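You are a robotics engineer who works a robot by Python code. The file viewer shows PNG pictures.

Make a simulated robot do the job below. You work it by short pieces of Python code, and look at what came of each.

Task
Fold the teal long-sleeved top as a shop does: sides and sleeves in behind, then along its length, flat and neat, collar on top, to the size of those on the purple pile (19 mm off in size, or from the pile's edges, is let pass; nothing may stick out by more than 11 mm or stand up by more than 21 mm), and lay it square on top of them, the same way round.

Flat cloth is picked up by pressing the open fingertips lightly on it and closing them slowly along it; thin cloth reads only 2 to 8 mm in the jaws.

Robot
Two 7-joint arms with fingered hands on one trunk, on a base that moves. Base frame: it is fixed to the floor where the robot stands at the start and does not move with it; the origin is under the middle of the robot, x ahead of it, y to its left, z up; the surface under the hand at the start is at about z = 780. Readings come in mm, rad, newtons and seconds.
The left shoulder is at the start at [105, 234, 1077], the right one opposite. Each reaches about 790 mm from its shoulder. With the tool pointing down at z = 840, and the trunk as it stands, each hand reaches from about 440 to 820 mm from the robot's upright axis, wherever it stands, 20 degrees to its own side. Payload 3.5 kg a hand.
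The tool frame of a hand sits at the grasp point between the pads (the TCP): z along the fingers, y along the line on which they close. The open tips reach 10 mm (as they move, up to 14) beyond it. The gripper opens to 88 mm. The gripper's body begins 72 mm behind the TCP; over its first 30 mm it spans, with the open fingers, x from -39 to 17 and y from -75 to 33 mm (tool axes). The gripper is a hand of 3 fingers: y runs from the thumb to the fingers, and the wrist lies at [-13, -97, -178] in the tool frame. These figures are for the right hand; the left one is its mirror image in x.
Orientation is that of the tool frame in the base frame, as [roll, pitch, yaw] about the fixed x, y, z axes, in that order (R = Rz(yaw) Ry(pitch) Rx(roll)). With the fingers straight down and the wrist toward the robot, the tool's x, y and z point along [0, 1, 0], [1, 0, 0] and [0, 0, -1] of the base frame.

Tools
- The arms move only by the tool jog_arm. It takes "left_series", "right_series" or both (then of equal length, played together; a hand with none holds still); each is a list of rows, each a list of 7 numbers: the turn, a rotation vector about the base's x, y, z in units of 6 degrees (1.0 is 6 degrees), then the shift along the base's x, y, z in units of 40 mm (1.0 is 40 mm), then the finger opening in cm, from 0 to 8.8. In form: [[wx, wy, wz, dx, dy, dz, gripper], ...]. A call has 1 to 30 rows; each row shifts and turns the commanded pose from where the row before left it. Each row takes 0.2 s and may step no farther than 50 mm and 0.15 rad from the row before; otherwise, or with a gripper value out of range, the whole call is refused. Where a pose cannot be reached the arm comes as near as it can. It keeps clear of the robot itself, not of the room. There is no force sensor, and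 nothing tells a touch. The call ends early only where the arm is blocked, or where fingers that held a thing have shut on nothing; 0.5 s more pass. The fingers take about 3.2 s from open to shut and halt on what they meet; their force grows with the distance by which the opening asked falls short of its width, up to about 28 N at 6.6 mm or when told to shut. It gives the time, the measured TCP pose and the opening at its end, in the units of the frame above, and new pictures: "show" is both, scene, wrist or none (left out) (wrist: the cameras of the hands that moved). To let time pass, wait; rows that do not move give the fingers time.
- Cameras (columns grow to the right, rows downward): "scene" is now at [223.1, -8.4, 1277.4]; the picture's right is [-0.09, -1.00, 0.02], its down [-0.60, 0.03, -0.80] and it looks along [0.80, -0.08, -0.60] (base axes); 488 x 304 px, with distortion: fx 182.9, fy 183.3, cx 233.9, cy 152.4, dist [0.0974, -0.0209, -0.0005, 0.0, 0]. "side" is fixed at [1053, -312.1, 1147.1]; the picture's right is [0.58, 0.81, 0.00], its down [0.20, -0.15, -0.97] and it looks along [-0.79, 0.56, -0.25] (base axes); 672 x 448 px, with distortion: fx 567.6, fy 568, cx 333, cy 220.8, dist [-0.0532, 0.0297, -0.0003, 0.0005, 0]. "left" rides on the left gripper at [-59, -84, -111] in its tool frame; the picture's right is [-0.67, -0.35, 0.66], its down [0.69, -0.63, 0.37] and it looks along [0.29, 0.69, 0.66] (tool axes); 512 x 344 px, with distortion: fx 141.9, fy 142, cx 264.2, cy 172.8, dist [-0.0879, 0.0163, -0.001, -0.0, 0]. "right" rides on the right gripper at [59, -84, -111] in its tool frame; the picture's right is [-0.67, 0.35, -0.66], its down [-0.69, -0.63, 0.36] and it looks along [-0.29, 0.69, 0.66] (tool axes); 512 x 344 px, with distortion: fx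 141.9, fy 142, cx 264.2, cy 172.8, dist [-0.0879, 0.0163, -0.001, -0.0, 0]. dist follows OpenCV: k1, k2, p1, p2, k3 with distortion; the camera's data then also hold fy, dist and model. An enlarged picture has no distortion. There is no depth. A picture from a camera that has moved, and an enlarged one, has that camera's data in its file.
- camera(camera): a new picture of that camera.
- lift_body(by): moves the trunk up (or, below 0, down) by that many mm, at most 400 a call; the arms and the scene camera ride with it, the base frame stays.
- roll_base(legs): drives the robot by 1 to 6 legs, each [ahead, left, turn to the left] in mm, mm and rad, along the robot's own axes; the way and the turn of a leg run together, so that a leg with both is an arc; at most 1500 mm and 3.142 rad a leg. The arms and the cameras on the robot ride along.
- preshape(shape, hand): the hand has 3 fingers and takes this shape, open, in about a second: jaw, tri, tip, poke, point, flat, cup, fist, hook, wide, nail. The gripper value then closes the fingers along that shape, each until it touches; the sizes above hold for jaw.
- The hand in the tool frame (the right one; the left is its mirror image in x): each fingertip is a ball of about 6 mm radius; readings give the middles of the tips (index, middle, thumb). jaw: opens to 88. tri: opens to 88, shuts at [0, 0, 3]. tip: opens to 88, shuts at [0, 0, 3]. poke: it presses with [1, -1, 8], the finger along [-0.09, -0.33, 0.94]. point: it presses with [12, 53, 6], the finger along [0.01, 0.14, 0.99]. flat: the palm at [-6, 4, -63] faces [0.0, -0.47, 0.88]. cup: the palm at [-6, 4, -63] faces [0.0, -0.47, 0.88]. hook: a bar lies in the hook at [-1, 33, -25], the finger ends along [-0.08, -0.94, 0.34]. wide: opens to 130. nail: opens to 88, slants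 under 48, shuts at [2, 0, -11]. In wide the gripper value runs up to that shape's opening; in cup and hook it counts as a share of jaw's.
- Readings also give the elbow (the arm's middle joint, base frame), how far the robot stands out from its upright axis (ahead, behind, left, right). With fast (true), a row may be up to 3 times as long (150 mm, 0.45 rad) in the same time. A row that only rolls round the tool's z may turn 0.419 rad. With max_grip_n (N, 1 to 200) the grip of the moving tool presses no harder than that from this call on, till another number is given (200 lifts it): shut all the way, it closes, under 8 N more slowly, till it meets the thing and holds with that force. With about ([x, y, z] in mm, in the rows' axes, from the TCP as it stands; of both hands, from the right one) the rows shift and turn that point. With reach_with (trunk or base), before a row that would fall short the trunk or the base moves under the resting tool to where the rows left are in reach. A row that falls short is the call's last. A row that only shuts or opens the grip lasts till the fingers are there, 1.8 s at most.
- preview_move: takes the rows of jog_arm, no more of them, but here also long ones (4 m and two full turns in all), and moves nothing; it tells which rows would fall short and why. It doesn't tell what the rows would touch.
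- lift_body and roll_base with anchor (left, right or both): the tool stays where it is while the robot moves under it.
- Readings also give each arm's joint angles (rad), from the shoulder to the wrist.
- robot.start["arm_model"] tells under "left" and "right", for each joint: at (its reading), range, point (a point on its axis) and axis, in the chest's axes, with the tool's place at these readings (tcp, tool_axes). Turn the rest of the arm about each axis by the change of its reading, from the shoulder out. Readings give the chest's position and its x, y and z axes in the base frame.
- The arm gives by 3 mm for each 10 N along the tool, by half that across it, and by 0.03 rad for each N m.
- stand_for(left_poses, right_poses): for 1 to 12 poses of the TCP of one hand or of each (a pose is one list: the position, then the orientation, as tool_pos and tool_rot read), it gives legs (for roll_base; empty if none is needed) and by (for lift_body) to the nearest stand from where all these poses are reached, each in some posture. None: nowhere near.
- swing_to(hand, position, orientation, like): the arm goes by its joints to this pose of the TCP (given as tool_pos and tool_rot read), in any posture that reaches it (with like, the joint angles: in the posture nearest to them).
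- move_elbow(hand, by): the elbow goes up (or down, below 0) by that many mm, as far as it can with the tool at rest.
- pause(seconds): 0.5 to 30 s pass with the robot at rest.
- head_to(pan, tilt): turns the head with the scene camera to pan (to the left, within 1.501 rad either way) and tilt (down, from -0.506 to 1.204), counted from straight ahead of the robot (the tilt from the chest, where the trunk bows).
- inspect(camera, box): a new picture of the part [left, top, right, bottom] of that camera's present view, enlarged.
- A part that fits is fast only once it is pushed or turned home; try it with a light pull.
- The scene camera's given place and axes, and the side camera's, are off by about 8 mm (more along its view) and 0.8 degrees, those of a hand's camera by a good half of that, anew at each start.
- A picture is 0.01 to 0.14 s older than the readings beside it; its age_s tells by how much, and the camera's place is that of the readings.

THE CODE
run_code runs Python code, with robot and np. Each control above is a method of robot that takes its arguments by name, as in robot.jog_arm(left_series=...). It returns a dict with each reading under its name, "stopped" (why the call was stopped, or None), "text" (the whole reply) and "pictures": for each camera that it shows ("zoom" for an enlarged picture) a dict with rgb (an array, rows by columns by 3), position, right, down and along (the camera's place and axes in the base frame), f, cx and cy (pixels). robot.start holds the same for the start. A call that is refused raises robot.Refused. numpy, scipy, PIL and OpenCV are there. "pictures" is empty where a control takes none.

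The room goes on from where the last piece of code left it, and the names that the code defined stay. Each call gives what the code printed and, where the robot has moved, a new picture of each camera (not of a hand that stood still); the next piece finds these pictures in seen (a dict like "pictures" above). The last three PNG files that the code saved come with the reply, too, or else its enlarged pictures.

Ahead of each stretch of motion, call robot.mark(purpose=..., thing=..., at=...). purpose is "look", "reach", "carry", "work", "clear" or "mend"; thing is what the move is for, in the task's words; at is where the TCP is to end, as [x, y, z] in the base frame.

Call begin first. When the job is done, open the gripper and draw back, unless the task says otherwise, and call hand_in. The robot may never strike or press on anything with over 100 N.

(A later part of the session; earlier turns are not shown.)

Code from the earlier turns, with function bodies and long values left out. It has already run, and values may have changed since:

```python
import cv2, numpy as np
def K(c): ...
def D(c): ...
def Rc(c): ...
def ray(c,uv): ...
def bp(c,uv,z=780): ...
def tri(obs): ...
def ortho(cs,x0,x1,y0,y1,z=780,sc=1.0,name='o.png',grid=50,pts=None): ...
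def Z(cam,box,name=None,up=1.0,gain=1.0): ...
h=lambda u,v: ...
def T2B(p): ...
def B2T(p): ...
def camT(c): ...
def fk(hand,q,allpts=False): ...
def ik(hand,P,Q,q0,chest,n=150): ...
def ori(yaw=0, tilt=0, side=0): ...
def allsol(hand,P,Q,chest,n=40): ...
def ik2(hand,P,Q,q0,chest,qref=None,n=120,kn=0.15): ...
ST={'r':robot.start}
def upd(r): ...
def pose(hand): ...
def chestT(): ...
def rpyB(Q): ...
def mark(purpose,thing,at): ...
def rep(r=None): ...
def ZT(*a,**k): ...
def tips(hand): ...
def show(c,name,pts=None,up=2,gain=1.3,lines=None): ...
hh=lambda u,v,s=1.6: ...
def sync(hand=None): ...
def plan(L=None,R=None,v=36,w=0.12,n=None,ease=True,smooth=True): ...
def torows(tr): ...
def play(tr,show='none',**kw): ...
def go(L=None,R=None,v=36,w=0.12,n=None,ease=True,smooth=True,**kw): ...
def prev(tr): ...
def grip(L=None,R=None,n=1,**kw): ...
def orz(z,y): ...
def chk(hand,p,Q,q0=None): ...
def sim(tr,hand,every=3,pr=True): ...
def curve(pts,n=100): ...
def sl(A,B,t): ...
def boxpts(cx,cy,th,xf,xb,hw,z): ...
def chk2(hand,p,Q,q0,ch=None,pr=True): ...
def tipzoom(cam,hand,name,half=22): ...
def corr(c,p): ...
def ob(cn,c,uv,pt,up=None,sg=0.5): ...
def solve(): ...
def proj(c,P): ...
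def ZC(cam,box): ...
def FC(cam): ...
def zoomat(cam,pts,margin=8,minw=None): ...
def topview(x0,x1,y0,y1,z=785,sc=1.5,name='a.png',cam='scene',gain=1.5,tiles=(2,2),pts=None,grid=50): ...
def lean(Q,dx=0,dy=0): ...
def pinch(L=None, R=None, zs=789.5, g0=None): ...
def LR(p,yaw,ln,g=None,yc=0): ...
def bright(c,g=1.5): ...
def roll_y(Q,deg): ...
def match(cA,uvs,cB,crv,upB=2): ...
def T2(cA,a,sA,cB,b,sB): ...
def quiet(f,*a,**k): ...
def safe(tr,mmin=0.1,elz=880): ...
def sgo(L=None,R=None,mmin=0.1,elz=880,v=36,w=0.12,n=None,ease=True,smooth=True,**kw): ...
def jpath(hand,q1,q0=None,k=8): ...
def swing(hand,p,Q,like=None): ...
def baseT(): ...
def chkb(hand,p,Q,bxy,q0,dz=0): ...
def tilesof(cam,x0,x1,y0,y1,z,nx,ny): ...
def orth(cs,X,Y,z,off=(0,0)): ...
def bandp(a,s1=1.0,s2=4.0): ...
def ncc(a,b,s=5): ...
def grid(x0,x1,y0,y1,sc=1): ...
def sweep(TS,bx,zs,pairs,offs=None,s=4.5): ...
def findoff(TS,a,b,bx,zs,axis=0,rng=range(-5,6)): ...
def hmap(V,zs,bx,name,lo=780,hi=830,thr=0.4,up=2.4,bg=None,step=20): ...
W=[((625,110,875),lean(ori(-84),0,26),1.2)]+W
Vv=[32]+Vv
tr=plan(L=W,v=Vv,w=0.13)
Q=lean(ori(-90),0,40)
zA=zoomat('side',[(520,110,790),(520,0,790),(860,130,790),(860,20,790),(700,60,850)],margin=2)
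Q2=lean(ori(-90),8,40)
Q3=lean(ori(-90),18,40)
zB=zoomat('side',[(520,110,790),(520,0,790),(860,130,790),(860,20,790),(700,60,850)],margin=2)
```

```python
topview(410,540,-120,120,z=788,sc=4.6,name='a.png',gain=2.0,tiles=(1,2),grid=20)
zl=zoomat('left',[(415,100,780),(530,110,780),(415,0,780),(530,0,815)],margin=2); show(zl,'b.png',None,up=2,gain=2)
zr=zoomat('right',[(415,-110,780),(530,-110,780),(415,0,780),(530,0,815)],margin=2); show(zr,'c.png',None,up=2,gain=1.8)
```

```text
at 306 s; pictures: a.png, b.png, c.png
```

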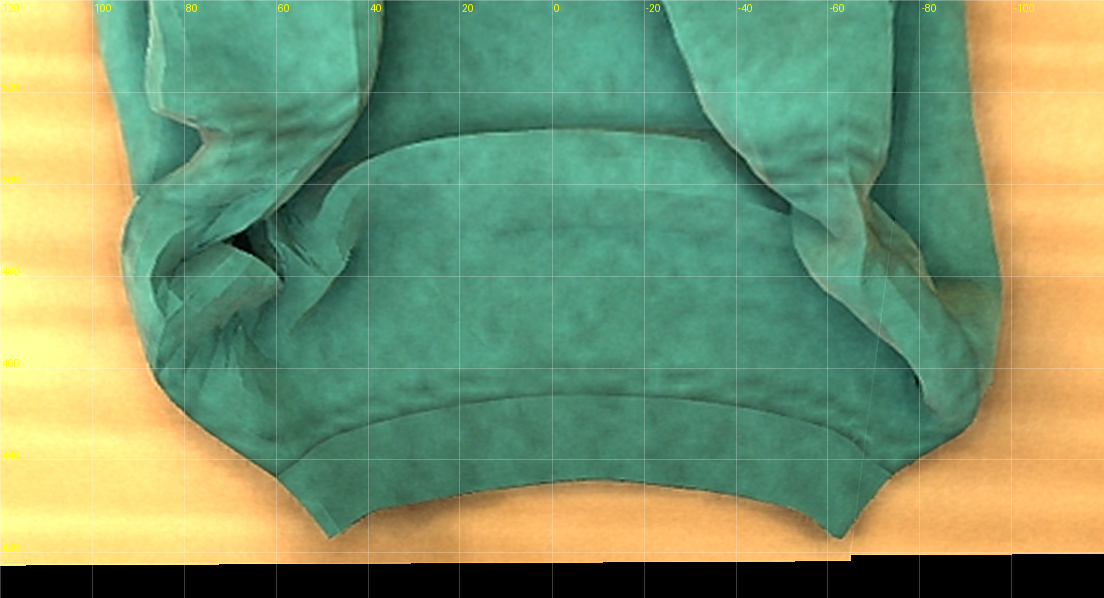

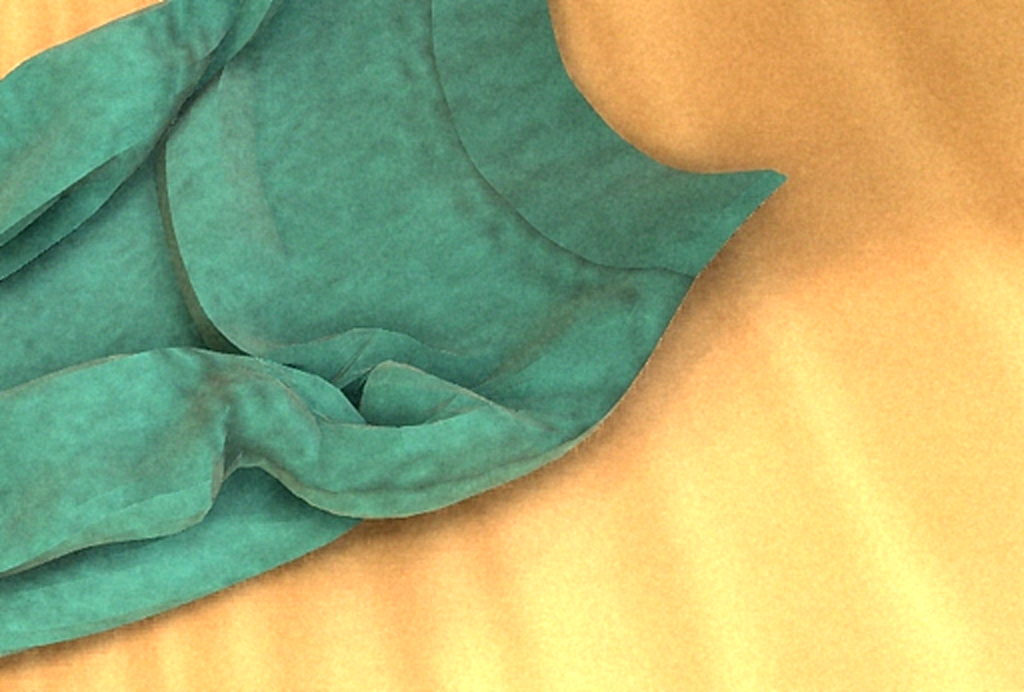

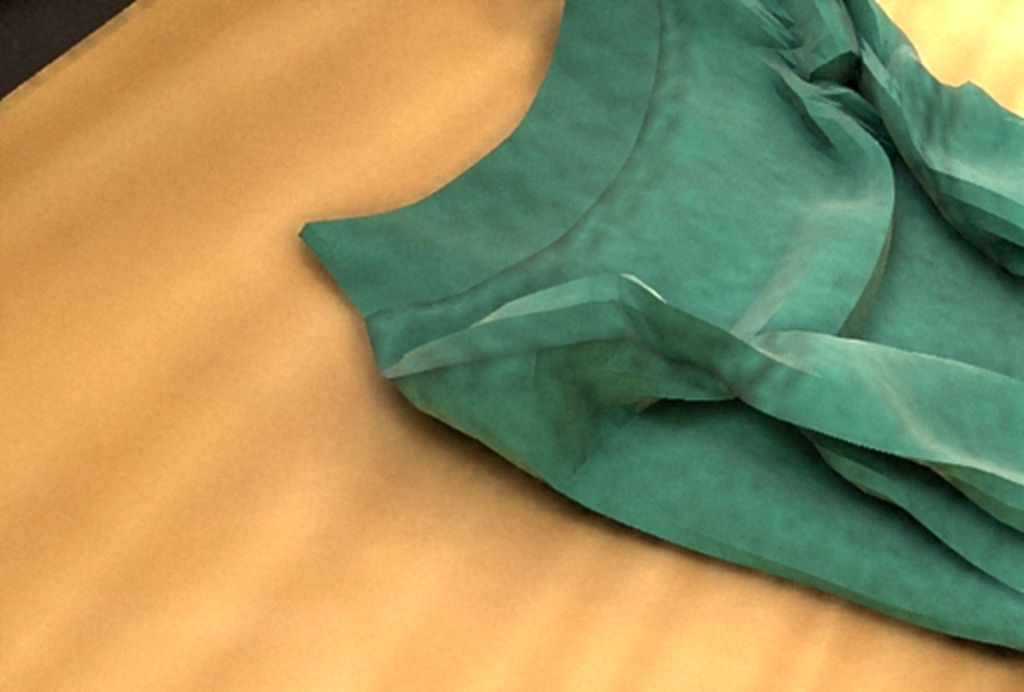

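```python
qL=np.array(ST['r']['left_joint angles']);qR=np.array(ST['r']['right_joint angles'])
for bxy in ((100,5),(85,5)):
    print('base',bxy)
    for yw,dx in ((30,0),(30,-8),(38,0)):
        chkb('left',(459,75,790.5),lean(ori(-yw),dx,0),bxy,qL)
        chkb('right',(455,-85,790.5),lean(ori(yw),dx,0),bxy,qR)
    print(' up')
    chkb('left',(480,75,850),ori(-28),bxy,qL)
    chkb('right',(477,-78,855),ori(28),bxy,qR)
    chkb('left',(525,78,900),ori(-25),bxy,qL)
    chkb('right',(527,-72,905),ori(25),bxy,qR)
    print(' end')
    for dx in (0,-12,-20):
        chkb('left',(824,101,815),lean(ori(-10),dx,0),bxy,qL)
        chkb('right',(851,-46,815),lean(ori(15),dx,0),bxy,qR)
```

```text
base (100, 5)
  left [459.  75. 790.] ep 5 er 0.01 m 0.00 [ 0.98  0.88 -1.1   2.51  1.04 -1.83  1.73] [398. 418. 925.]
  right [455. -85. 790.] ep 19 er 0.05 m 0.00 [ 1.    0.97 -1.14  2.51  1.02 -1.76  1.73] [ 395. -430.  943.]
  left [459.  75. 790.] ep 0 er 0.00 m 0.05 [ 1.05  0.91 -1.08  2.46  1.22 -1.74  1.7 ] [409. 420. 945.]
  right [455. -85. 790.] ep 0 er 0.00 m 0.01 [ 1.08  1.   -1.13  2.5   1.2  -1.67  1.69] [ 405. -431.  963.]
  left [459.  75. 790.] ep 1 er 0.00 m 0.00 [ 0.98  0.93 -1.08  2.51  1.04 -1.66  1.51] [393. 430. 934.]
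  right [455. -85. 790.] ep 15 er 0.04 m 0.00 [ 1.    1.02 -1.12  2.51  1.01 -1.59  1.52] [ 389. -442.  953.]
 up
  left [480  75 850] ep 7 er 0.02 m 0.00 [ 1.18  0.92 -1.01  2.51  1.33 -1.91  1.84] [430. 413. 976.]
  right [477 -78 855] ep 18 er 0.05 m 0.00 [ 1.23  0.99 -1.04  2.51  1.34 -1.85  1.85] [ 430. -418.  996.]
  left [525  78 900] ep 0 er 0.00 m 0.10 [ 1.36  0.99 -0.95  2.41  1.52 -1.84  1.79] [ 445.  414. 1029.]
  right [527 -72 905] ep 0 er 0.00 m 0.11 [ 1.44  1.02 -1.01  2.41  1.52 -1.78  1.79] [ 447. -410. 1049.]
 end
  left [824 101 815] ep 0 er 0.00 m 0.95 [ 1.47  0.55 -1.02  0.98  1.24 -1.19  0.94] [ 492.  290. 1002.]
  right [851 -46 815] ep 0 er 0.00 m 0.49 [ 1.61  0.3  -1.06  0.52  1.36 -1.03  0.61] [ 500. -201. 1021.]
  left [824 101 815] ep 0 er 0.00 m 0.52 [ 1.59  0.39 -0.99  0.56  1.51 -1.32  0.69] [ 502.  232. 1025.]
  right [851 -46 815] ep 30 er 0.02 m 0.28 [ 1.68  0.23 -1.1   0.31  1.64 -1.21  0.5 ] [ 490. -139. 1042.]
  left [824 101 815] ep 17 er 0.02 m 0.25 [ 1.67  0.28 -0.95  0.28  1.62 -1.42  0.57] [ 496.  161. 1052.]
  right [851 -46 815] ep 55 er 0.04 m 0.25 [ 1.69  0.23 -1.11  0.28  1.76 -1.36  0.53] [ 490. -138. 1044.]
base (85, 5)
  left [459.  75. 790.] ep 0 er 0.00 m 0.03 [ 1.01  0.9  -1.1   2.48  1.05 -1.77  1.69] [388. 420. 933.]
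  right [455. -85. 790.] ep 3 er 0.01 m 0.00 [ 1.04  0.98 -1.14  2.51  1.02 -1.7   1.69] [ 384. -431.  952.]
  left [459.  75. 790.] ep 0 er 0.00 m 0.10 [ 1.07  0.92 -1.08  2.42  1.23 -1.69  1.65] [397. 420. 951.]
  right [455. -85. 790.] ep 0 er 0.00 m 0.06 [ 1.1   1.   -1.13  2.46  1.21 -1.61  1.65] [ 393. -431.  969.]
  left [459.  75. 790.] ep 0 er 0.00 m 0.04 [ 1.    0.94 -1.08  2.47  1.05 -1.6   1.47] [382. 431. 941.]
  right [455. -85. 790.] ep 0 er 0.00 m 0.01 [ 1.03  1.03 -1.12  2.51  1.02 -1.53  1.48] [ 378. -442.  961.]
 up
  left [480  75 850] ep 0 er 0.00 m 0.03 [ 1.2   0.94 -1.01  2.49  1.32 -1.84  1.78] [416. 415. 982.]
  right [477 -78 855] ep 1 er 0.00 m 0.00 [ 1.25  1.   -1.05  2.51  1.33 -1.78  1.79] [ 416. -420. 1003.]
  left [525  78 900] ep 0 er 0.00 m 0.15 [ 1.37  0.99 -0.96  2.36  1.5  -1.79  1.73] [ 430.  414. 1030.]
  right [527 -72 905] ep 0 er 0.00 m 0.16 [ 1.44  1.02 -1.02  2.36  1.51 -1.74  1.73] [ 433. -410. 1050.]
 end
  left [824 101 815] ep 0 er 0.00 m 0.81 [ 1.5   0.49 -1.01  0.84  1.26 -1.15  0.85] [ 481.  272. 1006.]
  right [851 -46 815] ep 9 er 0.00 m 0.28 [ 1.66  0.22 -1.11  0.31  1.47 -0.96  0.46] [ 474. -138. 1037.]
  left [824 101 815] ep 5 er 0.00 m 0.25 [ 1.66  0.28 -0.98  0.28  1.55 -1.24  0.51] [ 482.  169. 1046.]
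  right [851 -46 815] ep 46 er 0.03 m 0.25 [ 1.68  0.23 -1.12  0.28  1.65 -1.19  0.48] [ 474. -137. 1041.]
  left [824 101 815] ep 31 er 0.03 m 0.25 [ 1.67  0.29 -0.99  0.28  1.64 -1.4   0.56] [ 481.  161. 1050.]
  right [851 -46 815] ep 70 er 0.04 m 0.25 [ 1.68  0.24 -1.13  0.28  1.76 -1.35  0.52] [ 475. -139. 1042.]
at 306 s; pictures: none, as the robot has not moved
```

```python
mark('reach','shoulders of the teal top',(459,75,791))
r=upd(robot.roll_base(legs=[[-80,0,0]])); sync(); print(r['stopped'],baseT()); rep()
topview(400,540,-120,120,z=788,sc=4.6,name='a.png',gain=2.0,tiles=(1,2),grid=20)
QA=lean(ori(-30),-3,0);QB=lean(ori(32),-3,0)
tr=plan(L=[((470,95,845),QA,2.6),((459,75,818),QA,2.6),((459,75,803),QA,2.6)],R=[((468,-108,845),QB,2.6),((455,-85,818),QB,2.6),((455,-85,803),QB,2.6)],v=[30,18,10])
safe(tr)
```

```text
None (array([56.8 ,  0.66]), 0.194)
t 307.4 stopped None
left [508.5 170.9 889.3] y [ 0.57 -0.82 -0.  ] z [-0. -0. -1.] w 33.5 q [ 1.17  1.44 -0.86  2.27  1.76 -1.08  0.48] el [ 307.  501. 1071.]
right [ 517.9 -198.7  899.5] y [ 0.42  0.91 -0.  ] z [ 0. -0. -1.] w 29.4 q [ 1.23  1.52 -0.93  2.15  2.05 -1.03  0.03] el [ 294. -506. 1094.]
left max ep 0.0 er 0.000 min margin 0.08 min elbow z 982 end q [ 1.19  0.98 -1.16  2.4   1.16 -1.6   1.65] el [383. 422. 982.]
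right max ep 0.0 er 0.000 min margin 0.06 min elbow z 1002 end q [ 1.23  1.05 -1.22  2.43  1.13 -1.49  1.61] el [ 379. -434. 1002.]
rows 10 NOT OK
at 307 s; pictures: scene, right, left, side, a.png
```

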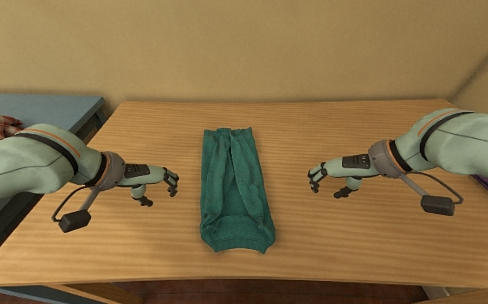

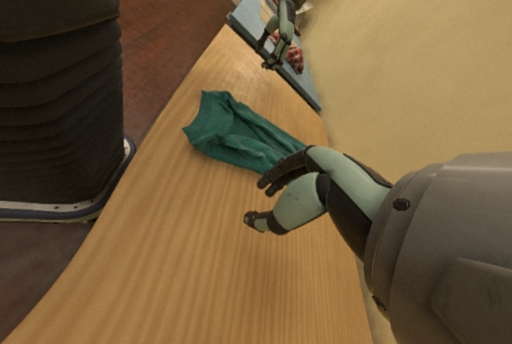

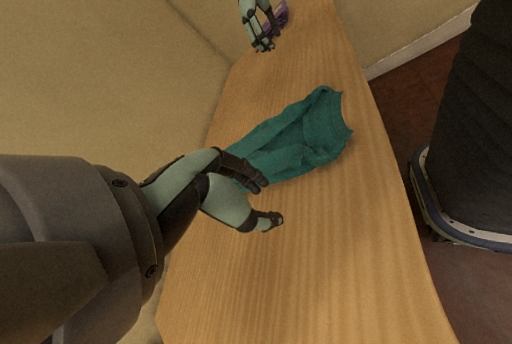

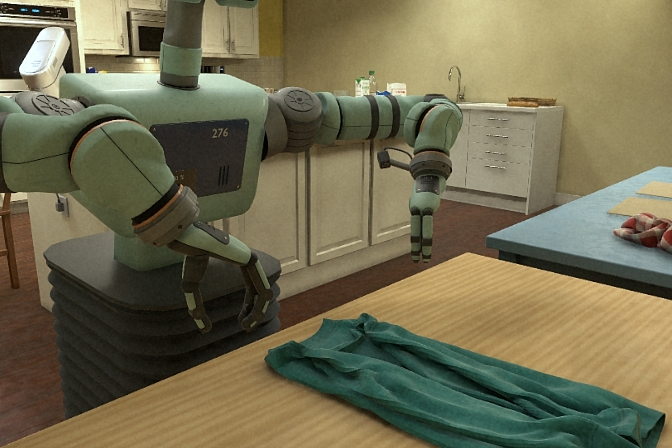

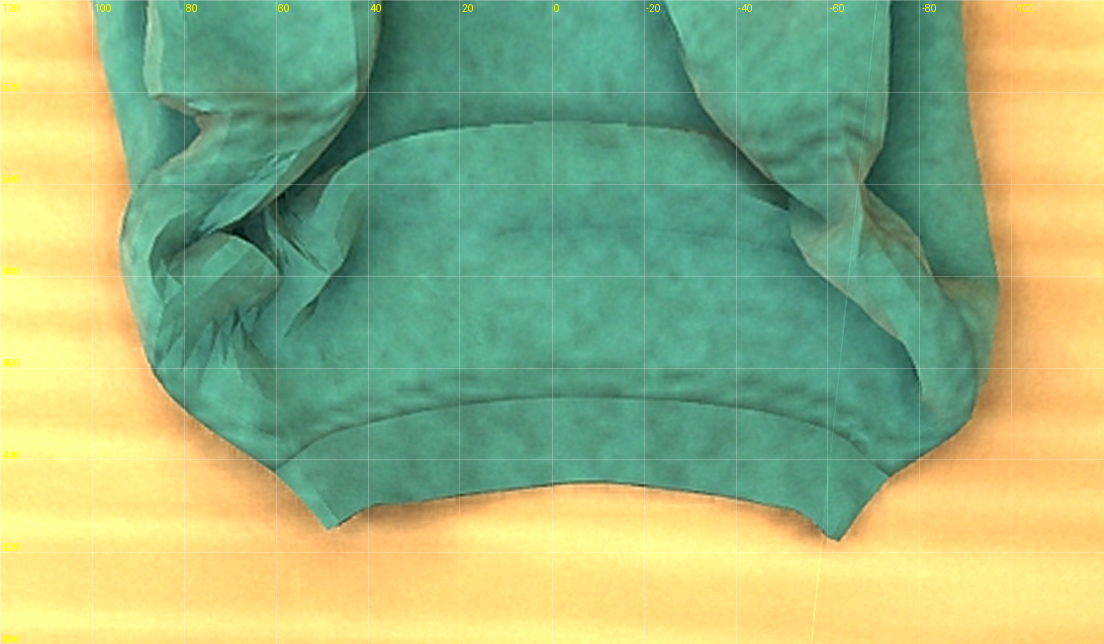

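```python
QA=lean(ori(-30),-5,0);QB=lean(ori(32),-5,0)
sgo(L=[((482,92,850),QA,2.6),((460,75,822),QA,2.6),((459,75.5,803),QA,2.6)],R=[((480,-102,850),QB,2.6),((455,-86,822),QB,2.6),((454,-87,803),QB,2.6)],v=[30,18,10],mmin=0.07)
print(tips('left'),tips('right'))
zl=ZC('left',(200,130,340,250)); show(zl,'a.png',None,up=2,gain=1.9)
zr=ZC('right',(190,130,330,250)); show(zr,'b.png',None,up=2,gain=1.8)
zs1=zoomat('scene',[(410,120,785),(410,-120,785),(540,120,785),(540,-120,785)],margin=2); show(zs1,'c.png',None,up=2,gain=1.7)
```

```text
left max ep 0.0 er 0.000 min margin 0.11 min elbow z 989 end q [ 1.21  0.99 -1.17  2.38  1.2  -1.57  1.64] el [385. 422. 989.]
right max ep 0.0 er 0.000 min margin 0.08 min elbow z 1010 end q [ 1.27  1.07 -1.24  2.42  1.17 -1.45  1.6 ] el [ 381. -435. 1010.]
rows 11 OK
left at [458.6  74.9 803.6] err [-0.4 -0.6  0.6] 0.003 w 24.8 t 310.7
right at [453.8 -87.4 803.3] err [-0.2 -0.4  0.3] 0.005 w 27.0 t 310.7
[[472.23  61.32 798.78]
 [479.4   73.83 798.79]
 [441.54  84.59 802.49]] [[466.63 -73.55 798.52]
 [474.56 -85.58 798.21]
 [436.45 -97.85 803.16]]
at 311 s; pictures: scene, right, left, side, a.png, b.png, c.png
```

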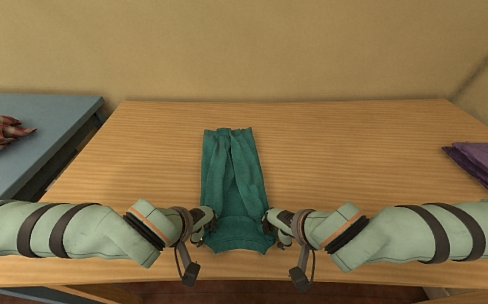

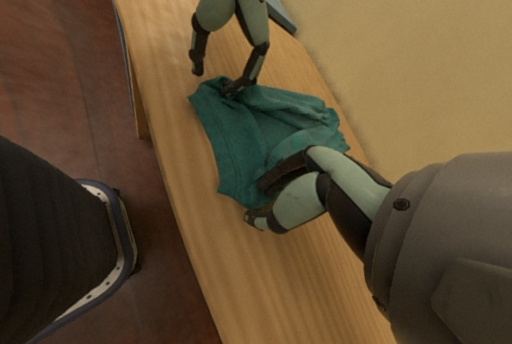

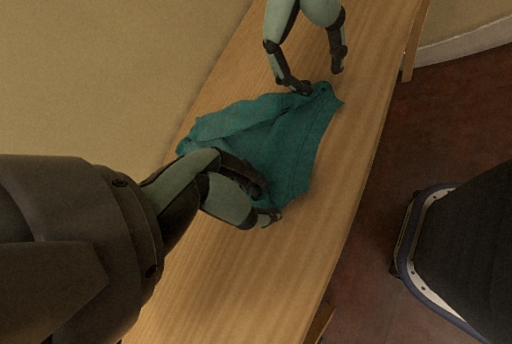

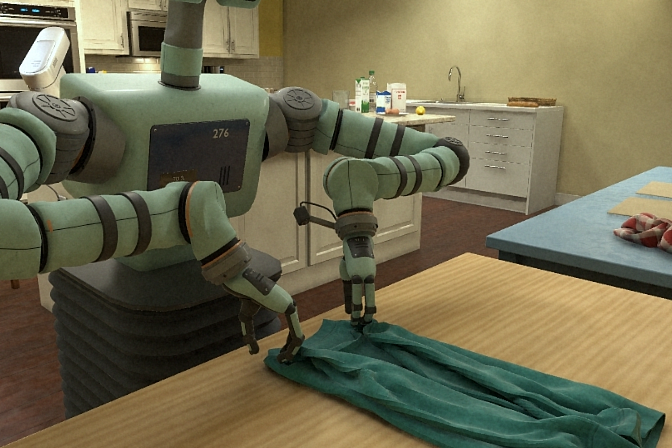

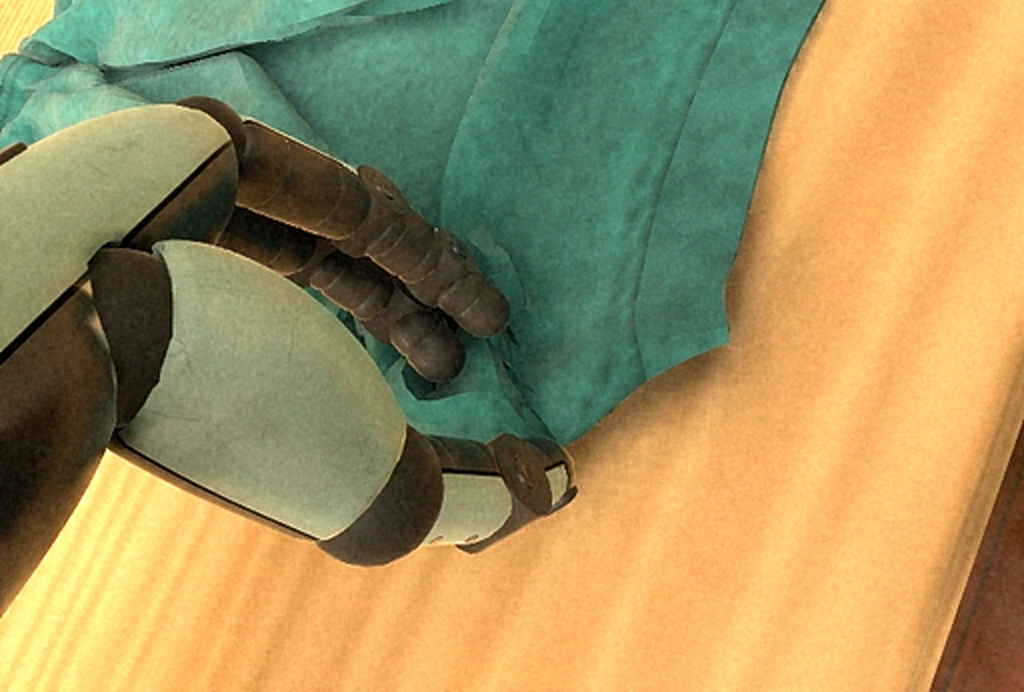

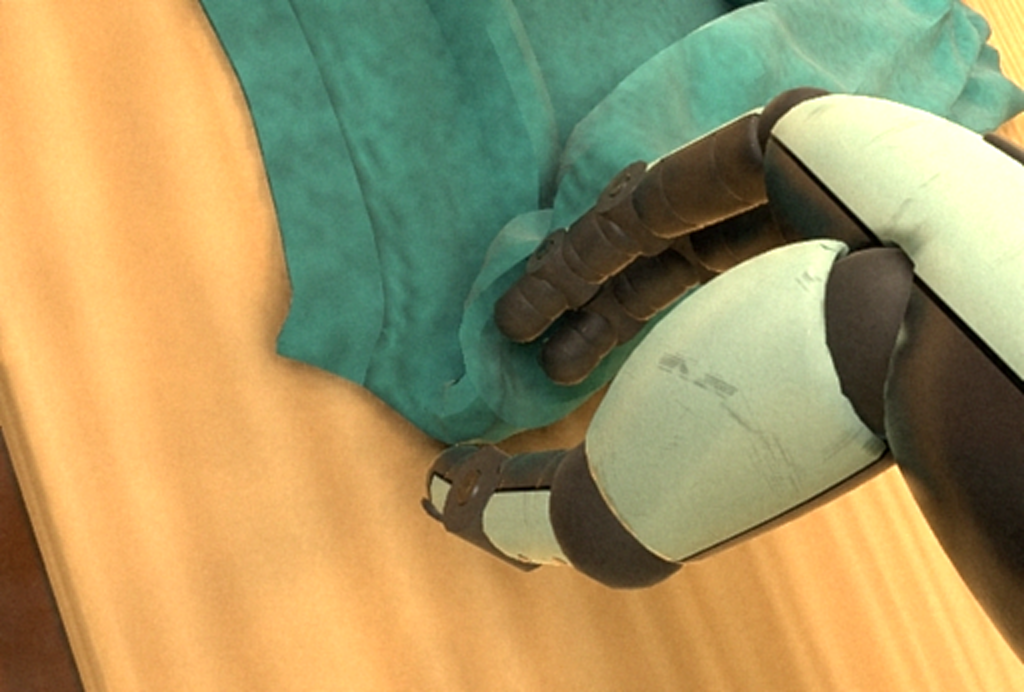

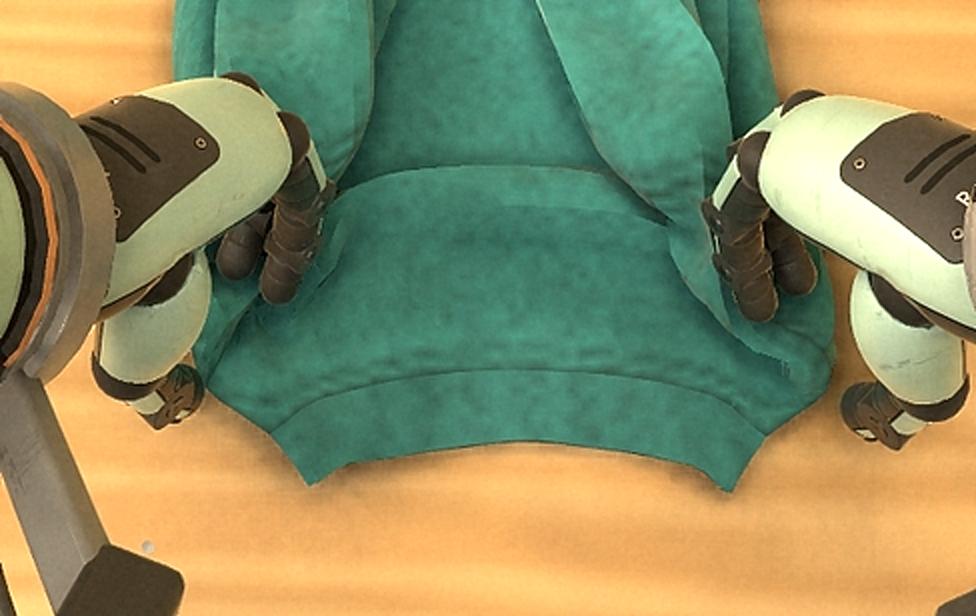

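```python
QA=lean(ori(-30),0,0);QB=lean(ori(32),0,0)
sgo(L=[((458.5,77.5,791),QA,2.6)],R=[((455,-86,791),QB,2.6)],n=3,ease=False,mmin=0.04)
print(tips('left'),tips('right'))
go(L=[((465.5,73.5,790.5),QA,0.0)],R=[((462,-81.5,790.5),QB,0.0)],n=6,ease=False)
pinch(L=1,R=1)
print(tips('left'),tips('right'))
zl=ZC('left',(200,130,340,250)); show(zl,'a.png',None,up=2,gain=1.9)
zr=ZC('right',(190,130,330,250)); show(zr,'b.png',None,up=2,gain=1.8)
zs1=zoomat('scene',[(410,120,785),(410,-120,785),(540,120,785),(540,-120,785)],margin=2); show(zs1,'c.png',None,up=2,gain=1.7)
```

```text
left max ep 0.0 er 0.000 min margin 0.10 min elbow z 974 end q [ 1.16  0.98 -1.2   2.42  1.03 -1.58  1.67] el [378. 424. 974.]
right max ep 0.0 er 0.000 min margin 0.07 min elbow z 991 end q [ 1.2   1.04 -1.26  2.44  1.01 -1.49  1.63] el [ 376. -434.  991.]
rows 3 OK
left at [457.5  76.6 792. ] err [-1.  -0.9  1. ] 0.005 w 25.4 t 311.8
right at [454.5 -86.3 792.7] err [-0.5 -0.3  1.7] 0.006 w 27.3 t 311.8
[[471.55  63.08 788.46]
 [478.69  75.58 789.09]
 [440.27  86.89 789.03]] [[467.73 -72.46 789.1 ]
 [475.67 -84.47 789.51]
 [437.28 -96.8  790.99]]
left at [464.8  72.4 790.6] err [-0.7 -1.1  0.1] 0.003 w 7.0 t 313.4
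right at [461.5 -81.6 791.7] err [-0.5 -0.1  1.2] 0.006 w 6.2 t 313.4
grip {'left_series': 3.0, 'right_series': 1.6} None t 314.3
[[468.33  64.14 788.2 ]
 [472.99  77.16 789.32]
 [463.6   72.54 792.7 ]] [[455.76 -77.92 791.89]
 [469.23 -88.28 790.01]
 [466.52 -81.26 795.02]]
at 314 s; pictures: scene, right, left, side, a.png, b.png, c.png
```

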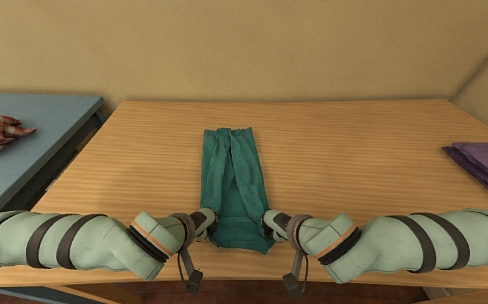

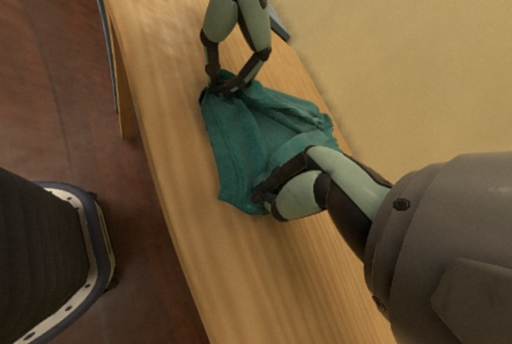

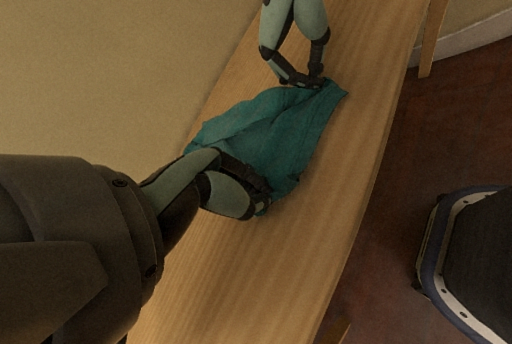

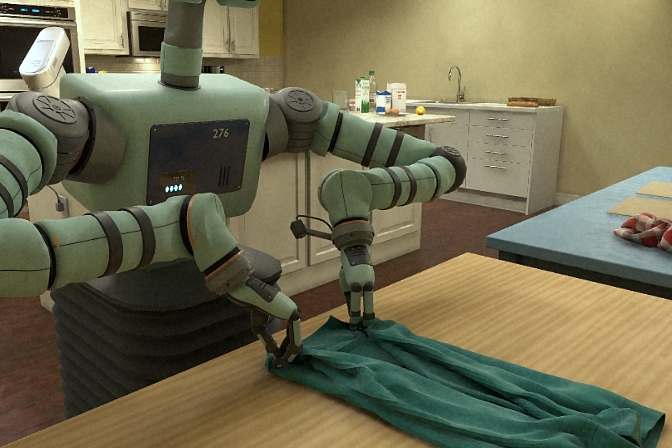

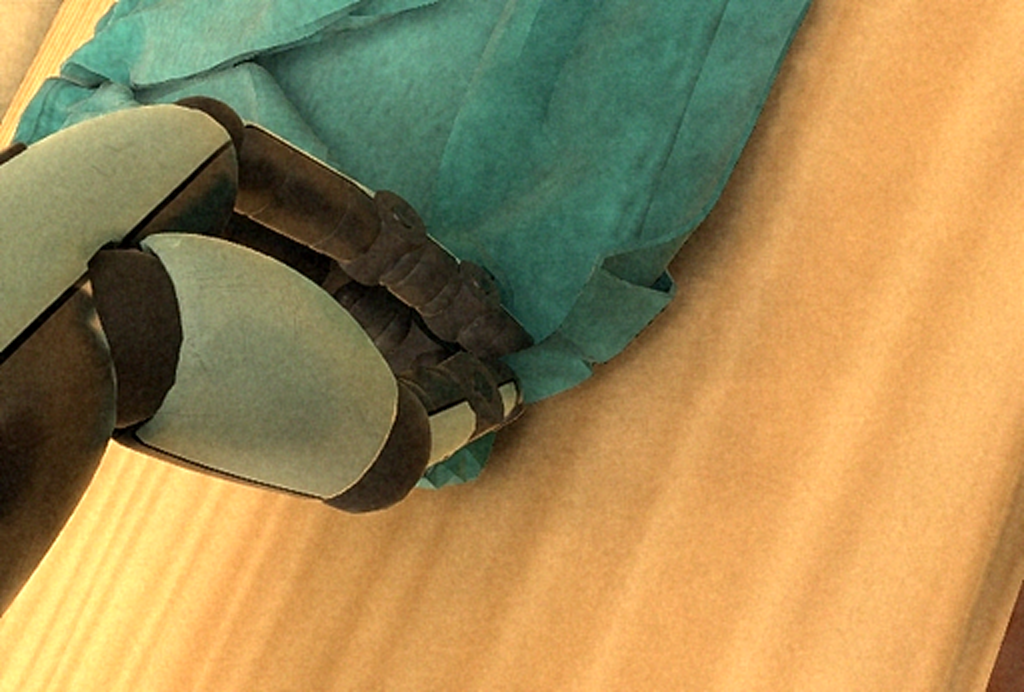

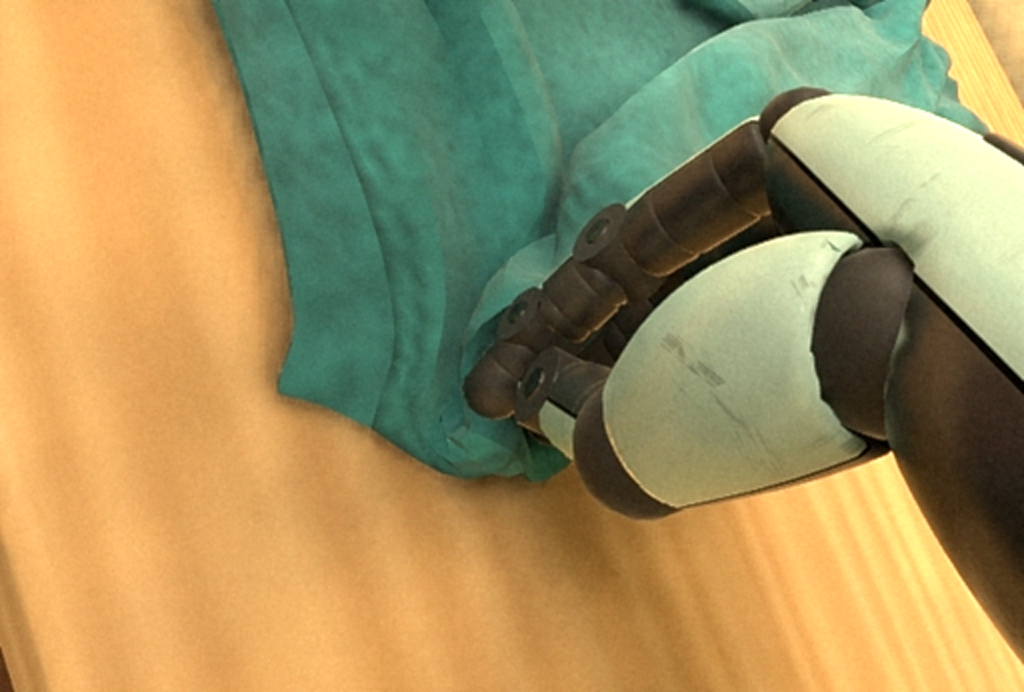

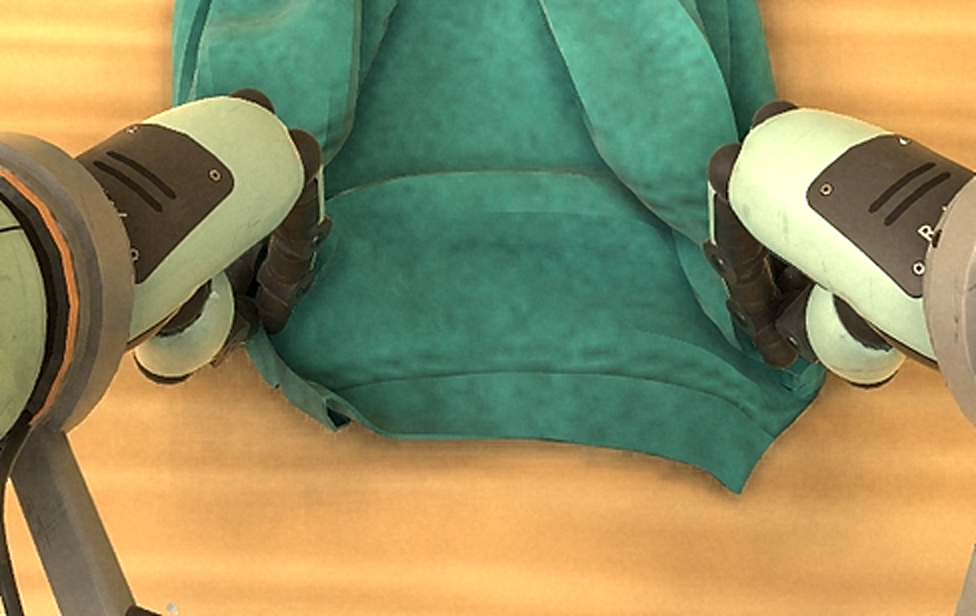

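```python
mark('work','collar half of the teal top',(824,101,815))
sgo(L=[((468,73.5,815),QA,0)],R=[((464,-81,815),QB,0)],v=10,mmin=0.04)
zl=zoomat('left',[(430,-110,780),(530,-110,780),(430,-40,830),(530,-40,830)],margin=2); show(zl,'a.png',None,up=2,gain=1.9)
zr=ZC('right',(190,130,330,250)); show(zr,'b.png',None,up=2,gain=1.8)
zs2=zoomat('side',[(420,-110,780),(540,-110,780),(420,-40,850),(540,-40,850)],margin=2); show(zs2,'c.png',None,up=1.6,gain=1.7)
```

```text
left max ep 0.0 er 0.000 min margin 0.10 min elbow z 977 end q [ 1.22  0.98 -1.17  2.41  1.14 -1.6   1.67] el [388. 420. 991.]
right max ep 0.0 er 0.000 min margin 0.08 min elbow z 994 end q [ 1.27  1.04 -1.22  2.43  1.11 -1.51  1.63] el [ 384. -430. 1008.]
rows 4 OK
left at [467.4  73.2 815.4] err [-0.6 -0.3  0.4] 0.003 w 1.9 t 316.3
right at [463.9 -80.5 814.8] err [-0.1  0.5 -0.2] 0.006 w 3.8 t 316.3
at 316 s; pictures: scene, right, left, side, a.png, b.png, c.png
```

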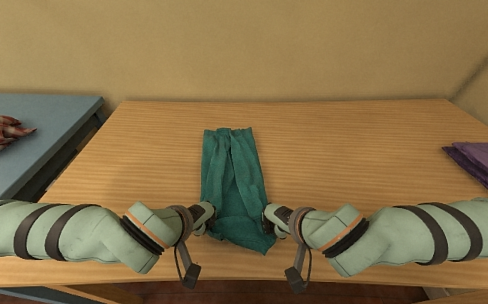

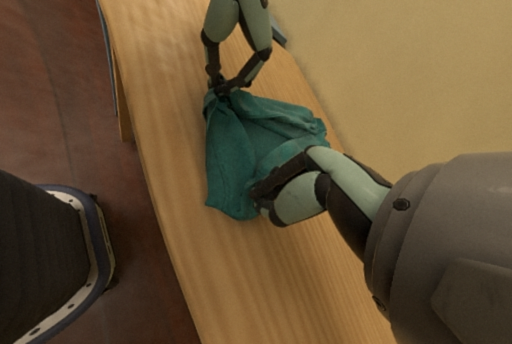

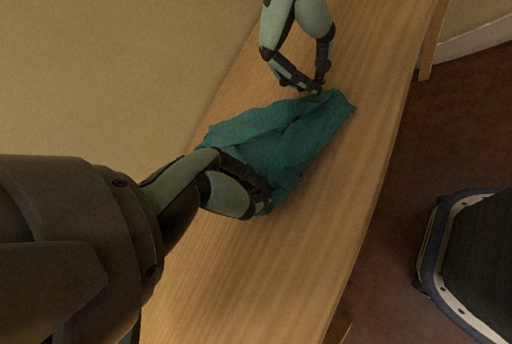

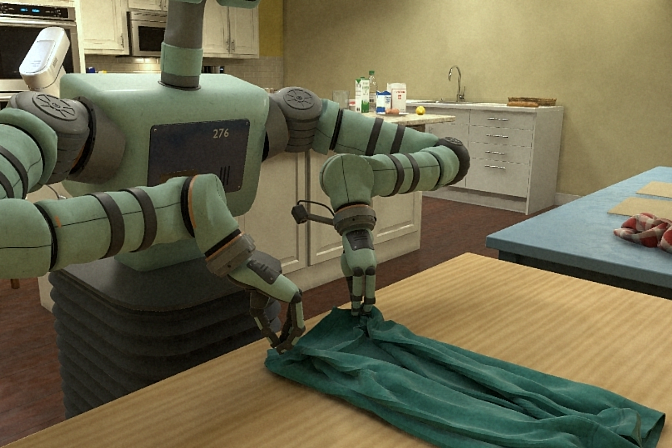

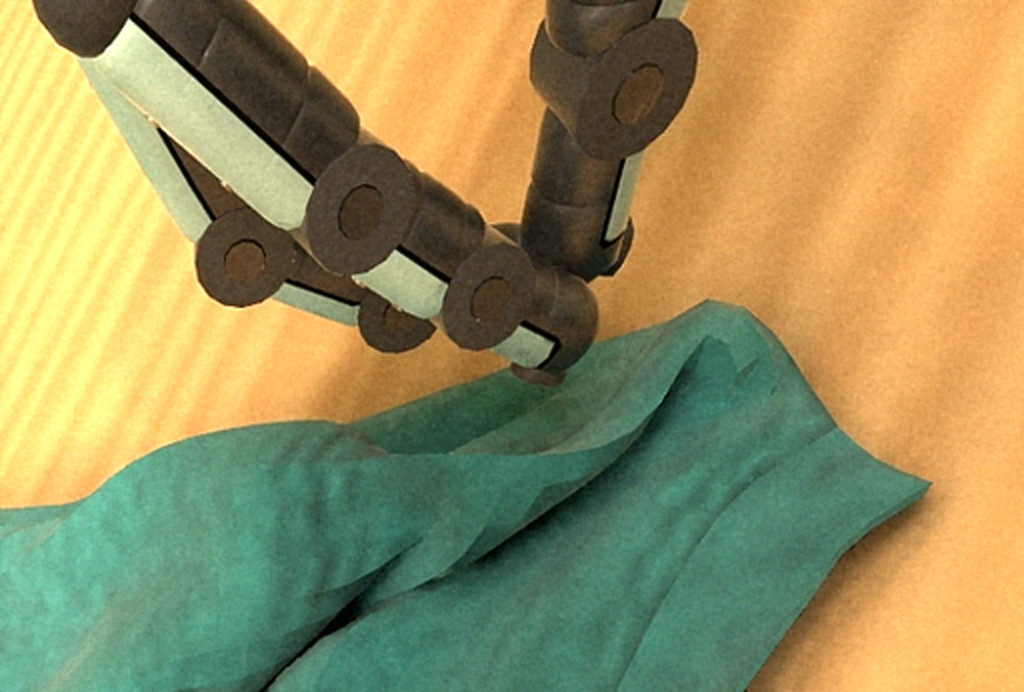

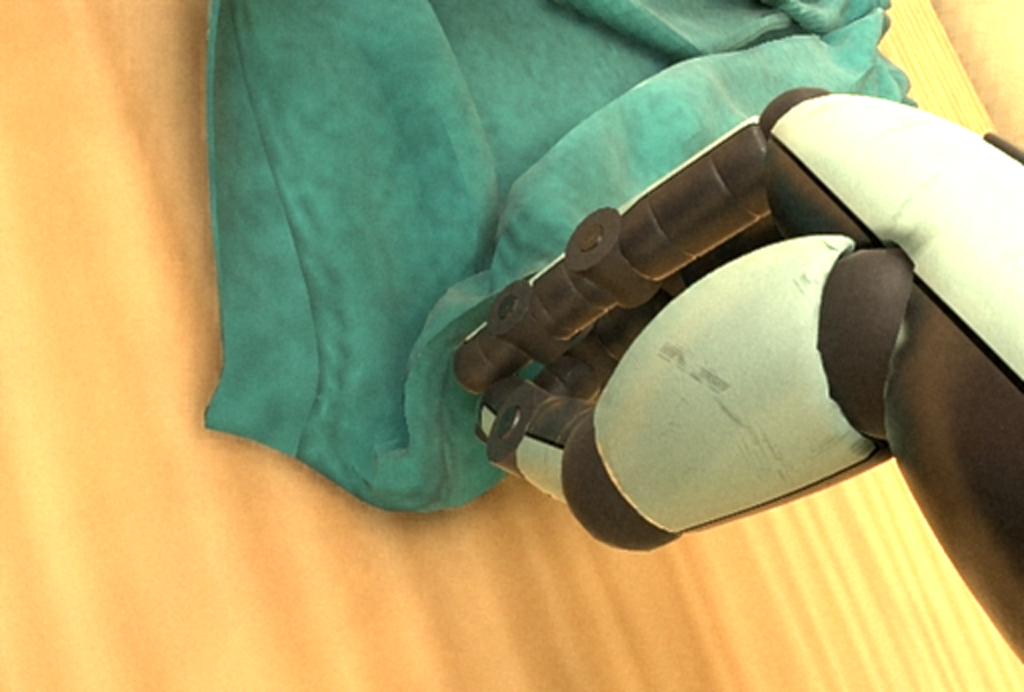

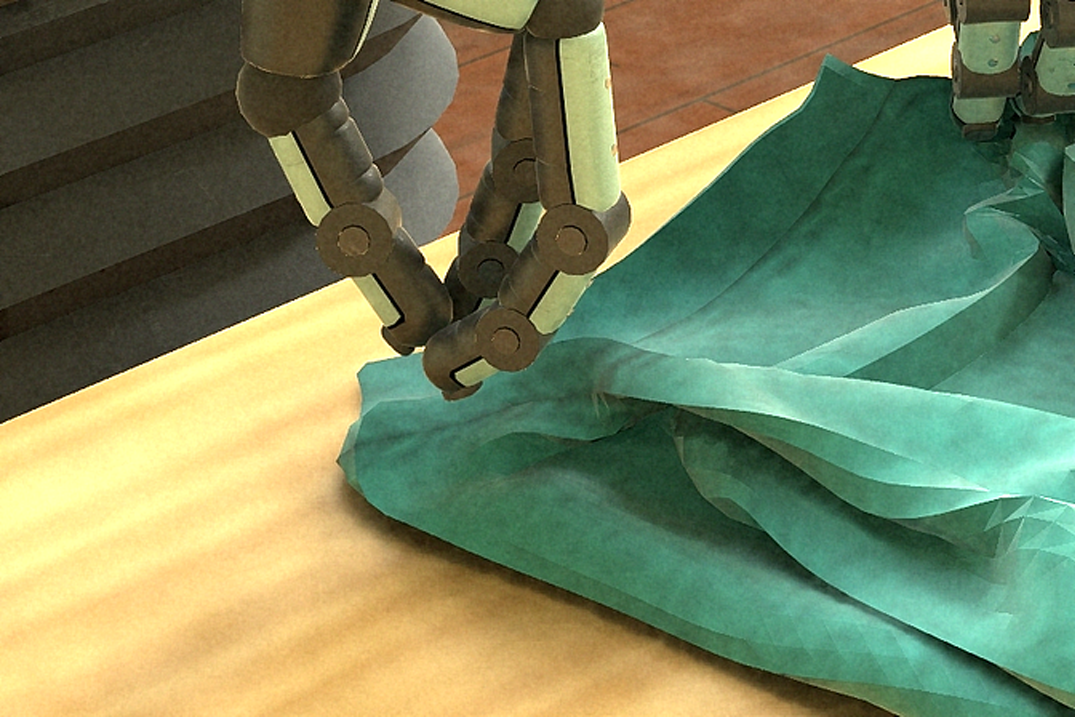

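```python
topview(400,540,-120,120,z=786,sc=4.6,name='a.png',gain=2.0,tiles=(1,2),grid=20)
X,Y=grid(410,500,-110,-30,7)
for nm,cam in (('b.png','right'),('c.png','left')):
    cs=tilesof(cam,410,500,-110,-30,(780,800),1,1)
    for c in cs: c['rgb']=np.clip(c['rgb']*1.9,0,255).astype(np.uint8)
    ortho(cs,410,500,-110,-30,z=785,sc=7,name=nm,grid=10)
```

```text
at 316 s; pictures: a.png, b.png, c.png
```

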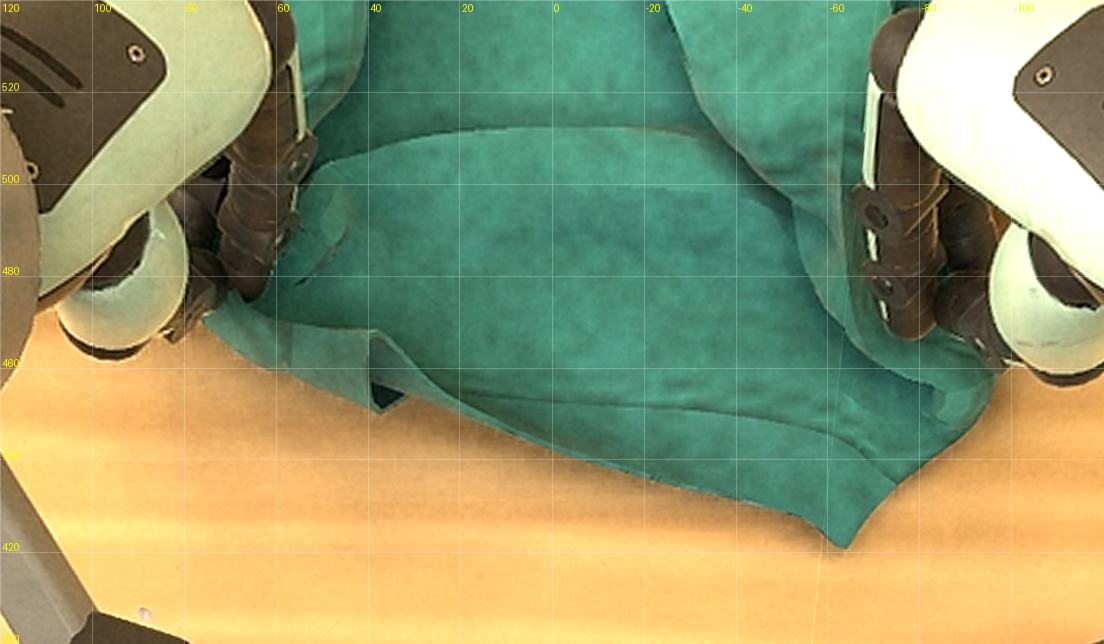

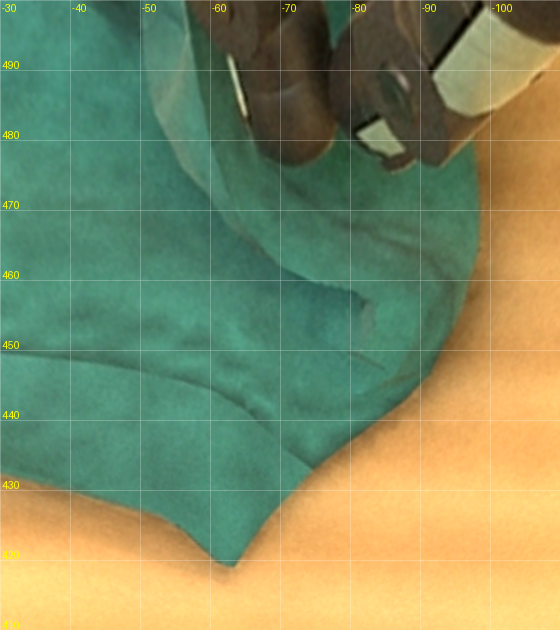

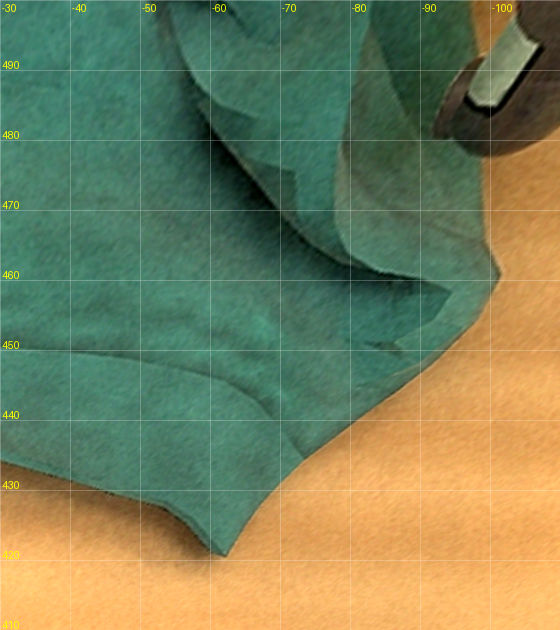

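```python
qR=np.array(ST['r']['right_joint angles'])
for yw,t,s_ in ((37,0,0),(37,4,0),(45,4,0),(55,4,0),(37,4,8),(37,4,-8),(50,4,8),(50,4,-8)):
    print(yw,t,s_,end=' ');chk('right',(444,-77,789),ori(yw,t,s_))
print(ori(37,4,8).round(2))
```

```text
37 0 0 right [444 -77 789] ep 0 er 0.00 m 0.06 [ 1.16  1.02 -1.24  2.45  1.   -1.47  1.54] [ 374. -432.  981.]
37 4 0 right [444 -77 789] ep 0 er 0.00 m 0.04 [ 1.12  1.04 -1.24  2.48  0.88 -1.43  1.55] [ 365. -440.  976.]
45 4 0 right [444 -77 789] ep 0 er 0.00 m 0.06 [ 1.13  1.08 -1.23  2.45  0.9  -1.25  1.33] [ 359. -449.  986.]
55 4 0 right [444 -77 789] ep 0 er 0.00 m 0.10 [ 1.14  1.13 -1.23  2.41  0.98 -1.06  1.04] [ 355. -456.  997.]
37 4 8 right [444 -77 789] ep 0 er 0.00 m 0.07 [ 1.11  1.12 -1.23  2.45  0.88 -1.18  1.47] [ 352. -456.  988.]
37 4 -8 right [444 -77 789] ep 0 er 0.00 m 0.02 [ 1.14  0.95 -1.27  2.49  0.89 -1.69  1.63] [ 377. -419.  962.]
50 4 8 right [444 -77 789] ep 0 er 0.00 m 0.13 [ 1.13  1.16 -1.23  2.38  1.02 -0.95  1.08] [ 349. -463. 1002.]
50 4 -8 right [444 -77 789] ep 0 er 0.00 m 0.04 [ 1.13  1.04 -1.25  2.48  0.87 -1.38  1.28] [ 365. -439.  977.]
[[-0.6   0.8  -0.03]
 [ 0.79  0.6   0.15]
 [ 0.14  0.07 -0.99]]
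at 316 s; pictures: none, as the robot has not moved
```

```python
mark('mend','right shoulder of the teal top, missed grip',(446,-71,789))
QB=ori(50,5,0)
sgo(R=[((446,-78,812),QB,1.9),((441.5,-75.5,800),QB,1.9),((441.5,-75.5,789),QB,1.9)],v=[10,8,8],mmin=0.04)
print(tips('right'))
zl=zoomat('left',[(420,-110,780),(500,-110,780),(420,-40,810),(500,-40,810)],margin=2); show(zl,'a.png',None,up=2,gain=1.9)
zr=ZC('right',(190,130,330,250)); show(zr,'b.png',None,up=2,gain=1.8)
```

```text
right max ep 0.0 er 0.000 min margin 0.04 min elbow z 987 end q [ 1.11  1.11 -1.23  2.45  0.9  -1.15  1.2 ] el [ 354. -454.  987.]
rows 8 OK
right at [441.  -75.2 791.2] err [-0.5  0.3  2.2] 0.004 w 18.6 t 318.4
[[447.9  -59.38 789.5 ]
 [459.51 -69.04 789.53]
 [431.77 -87.66 788.37]]
at 318 s; pictures: scene, right, side, a.png, b.png
```

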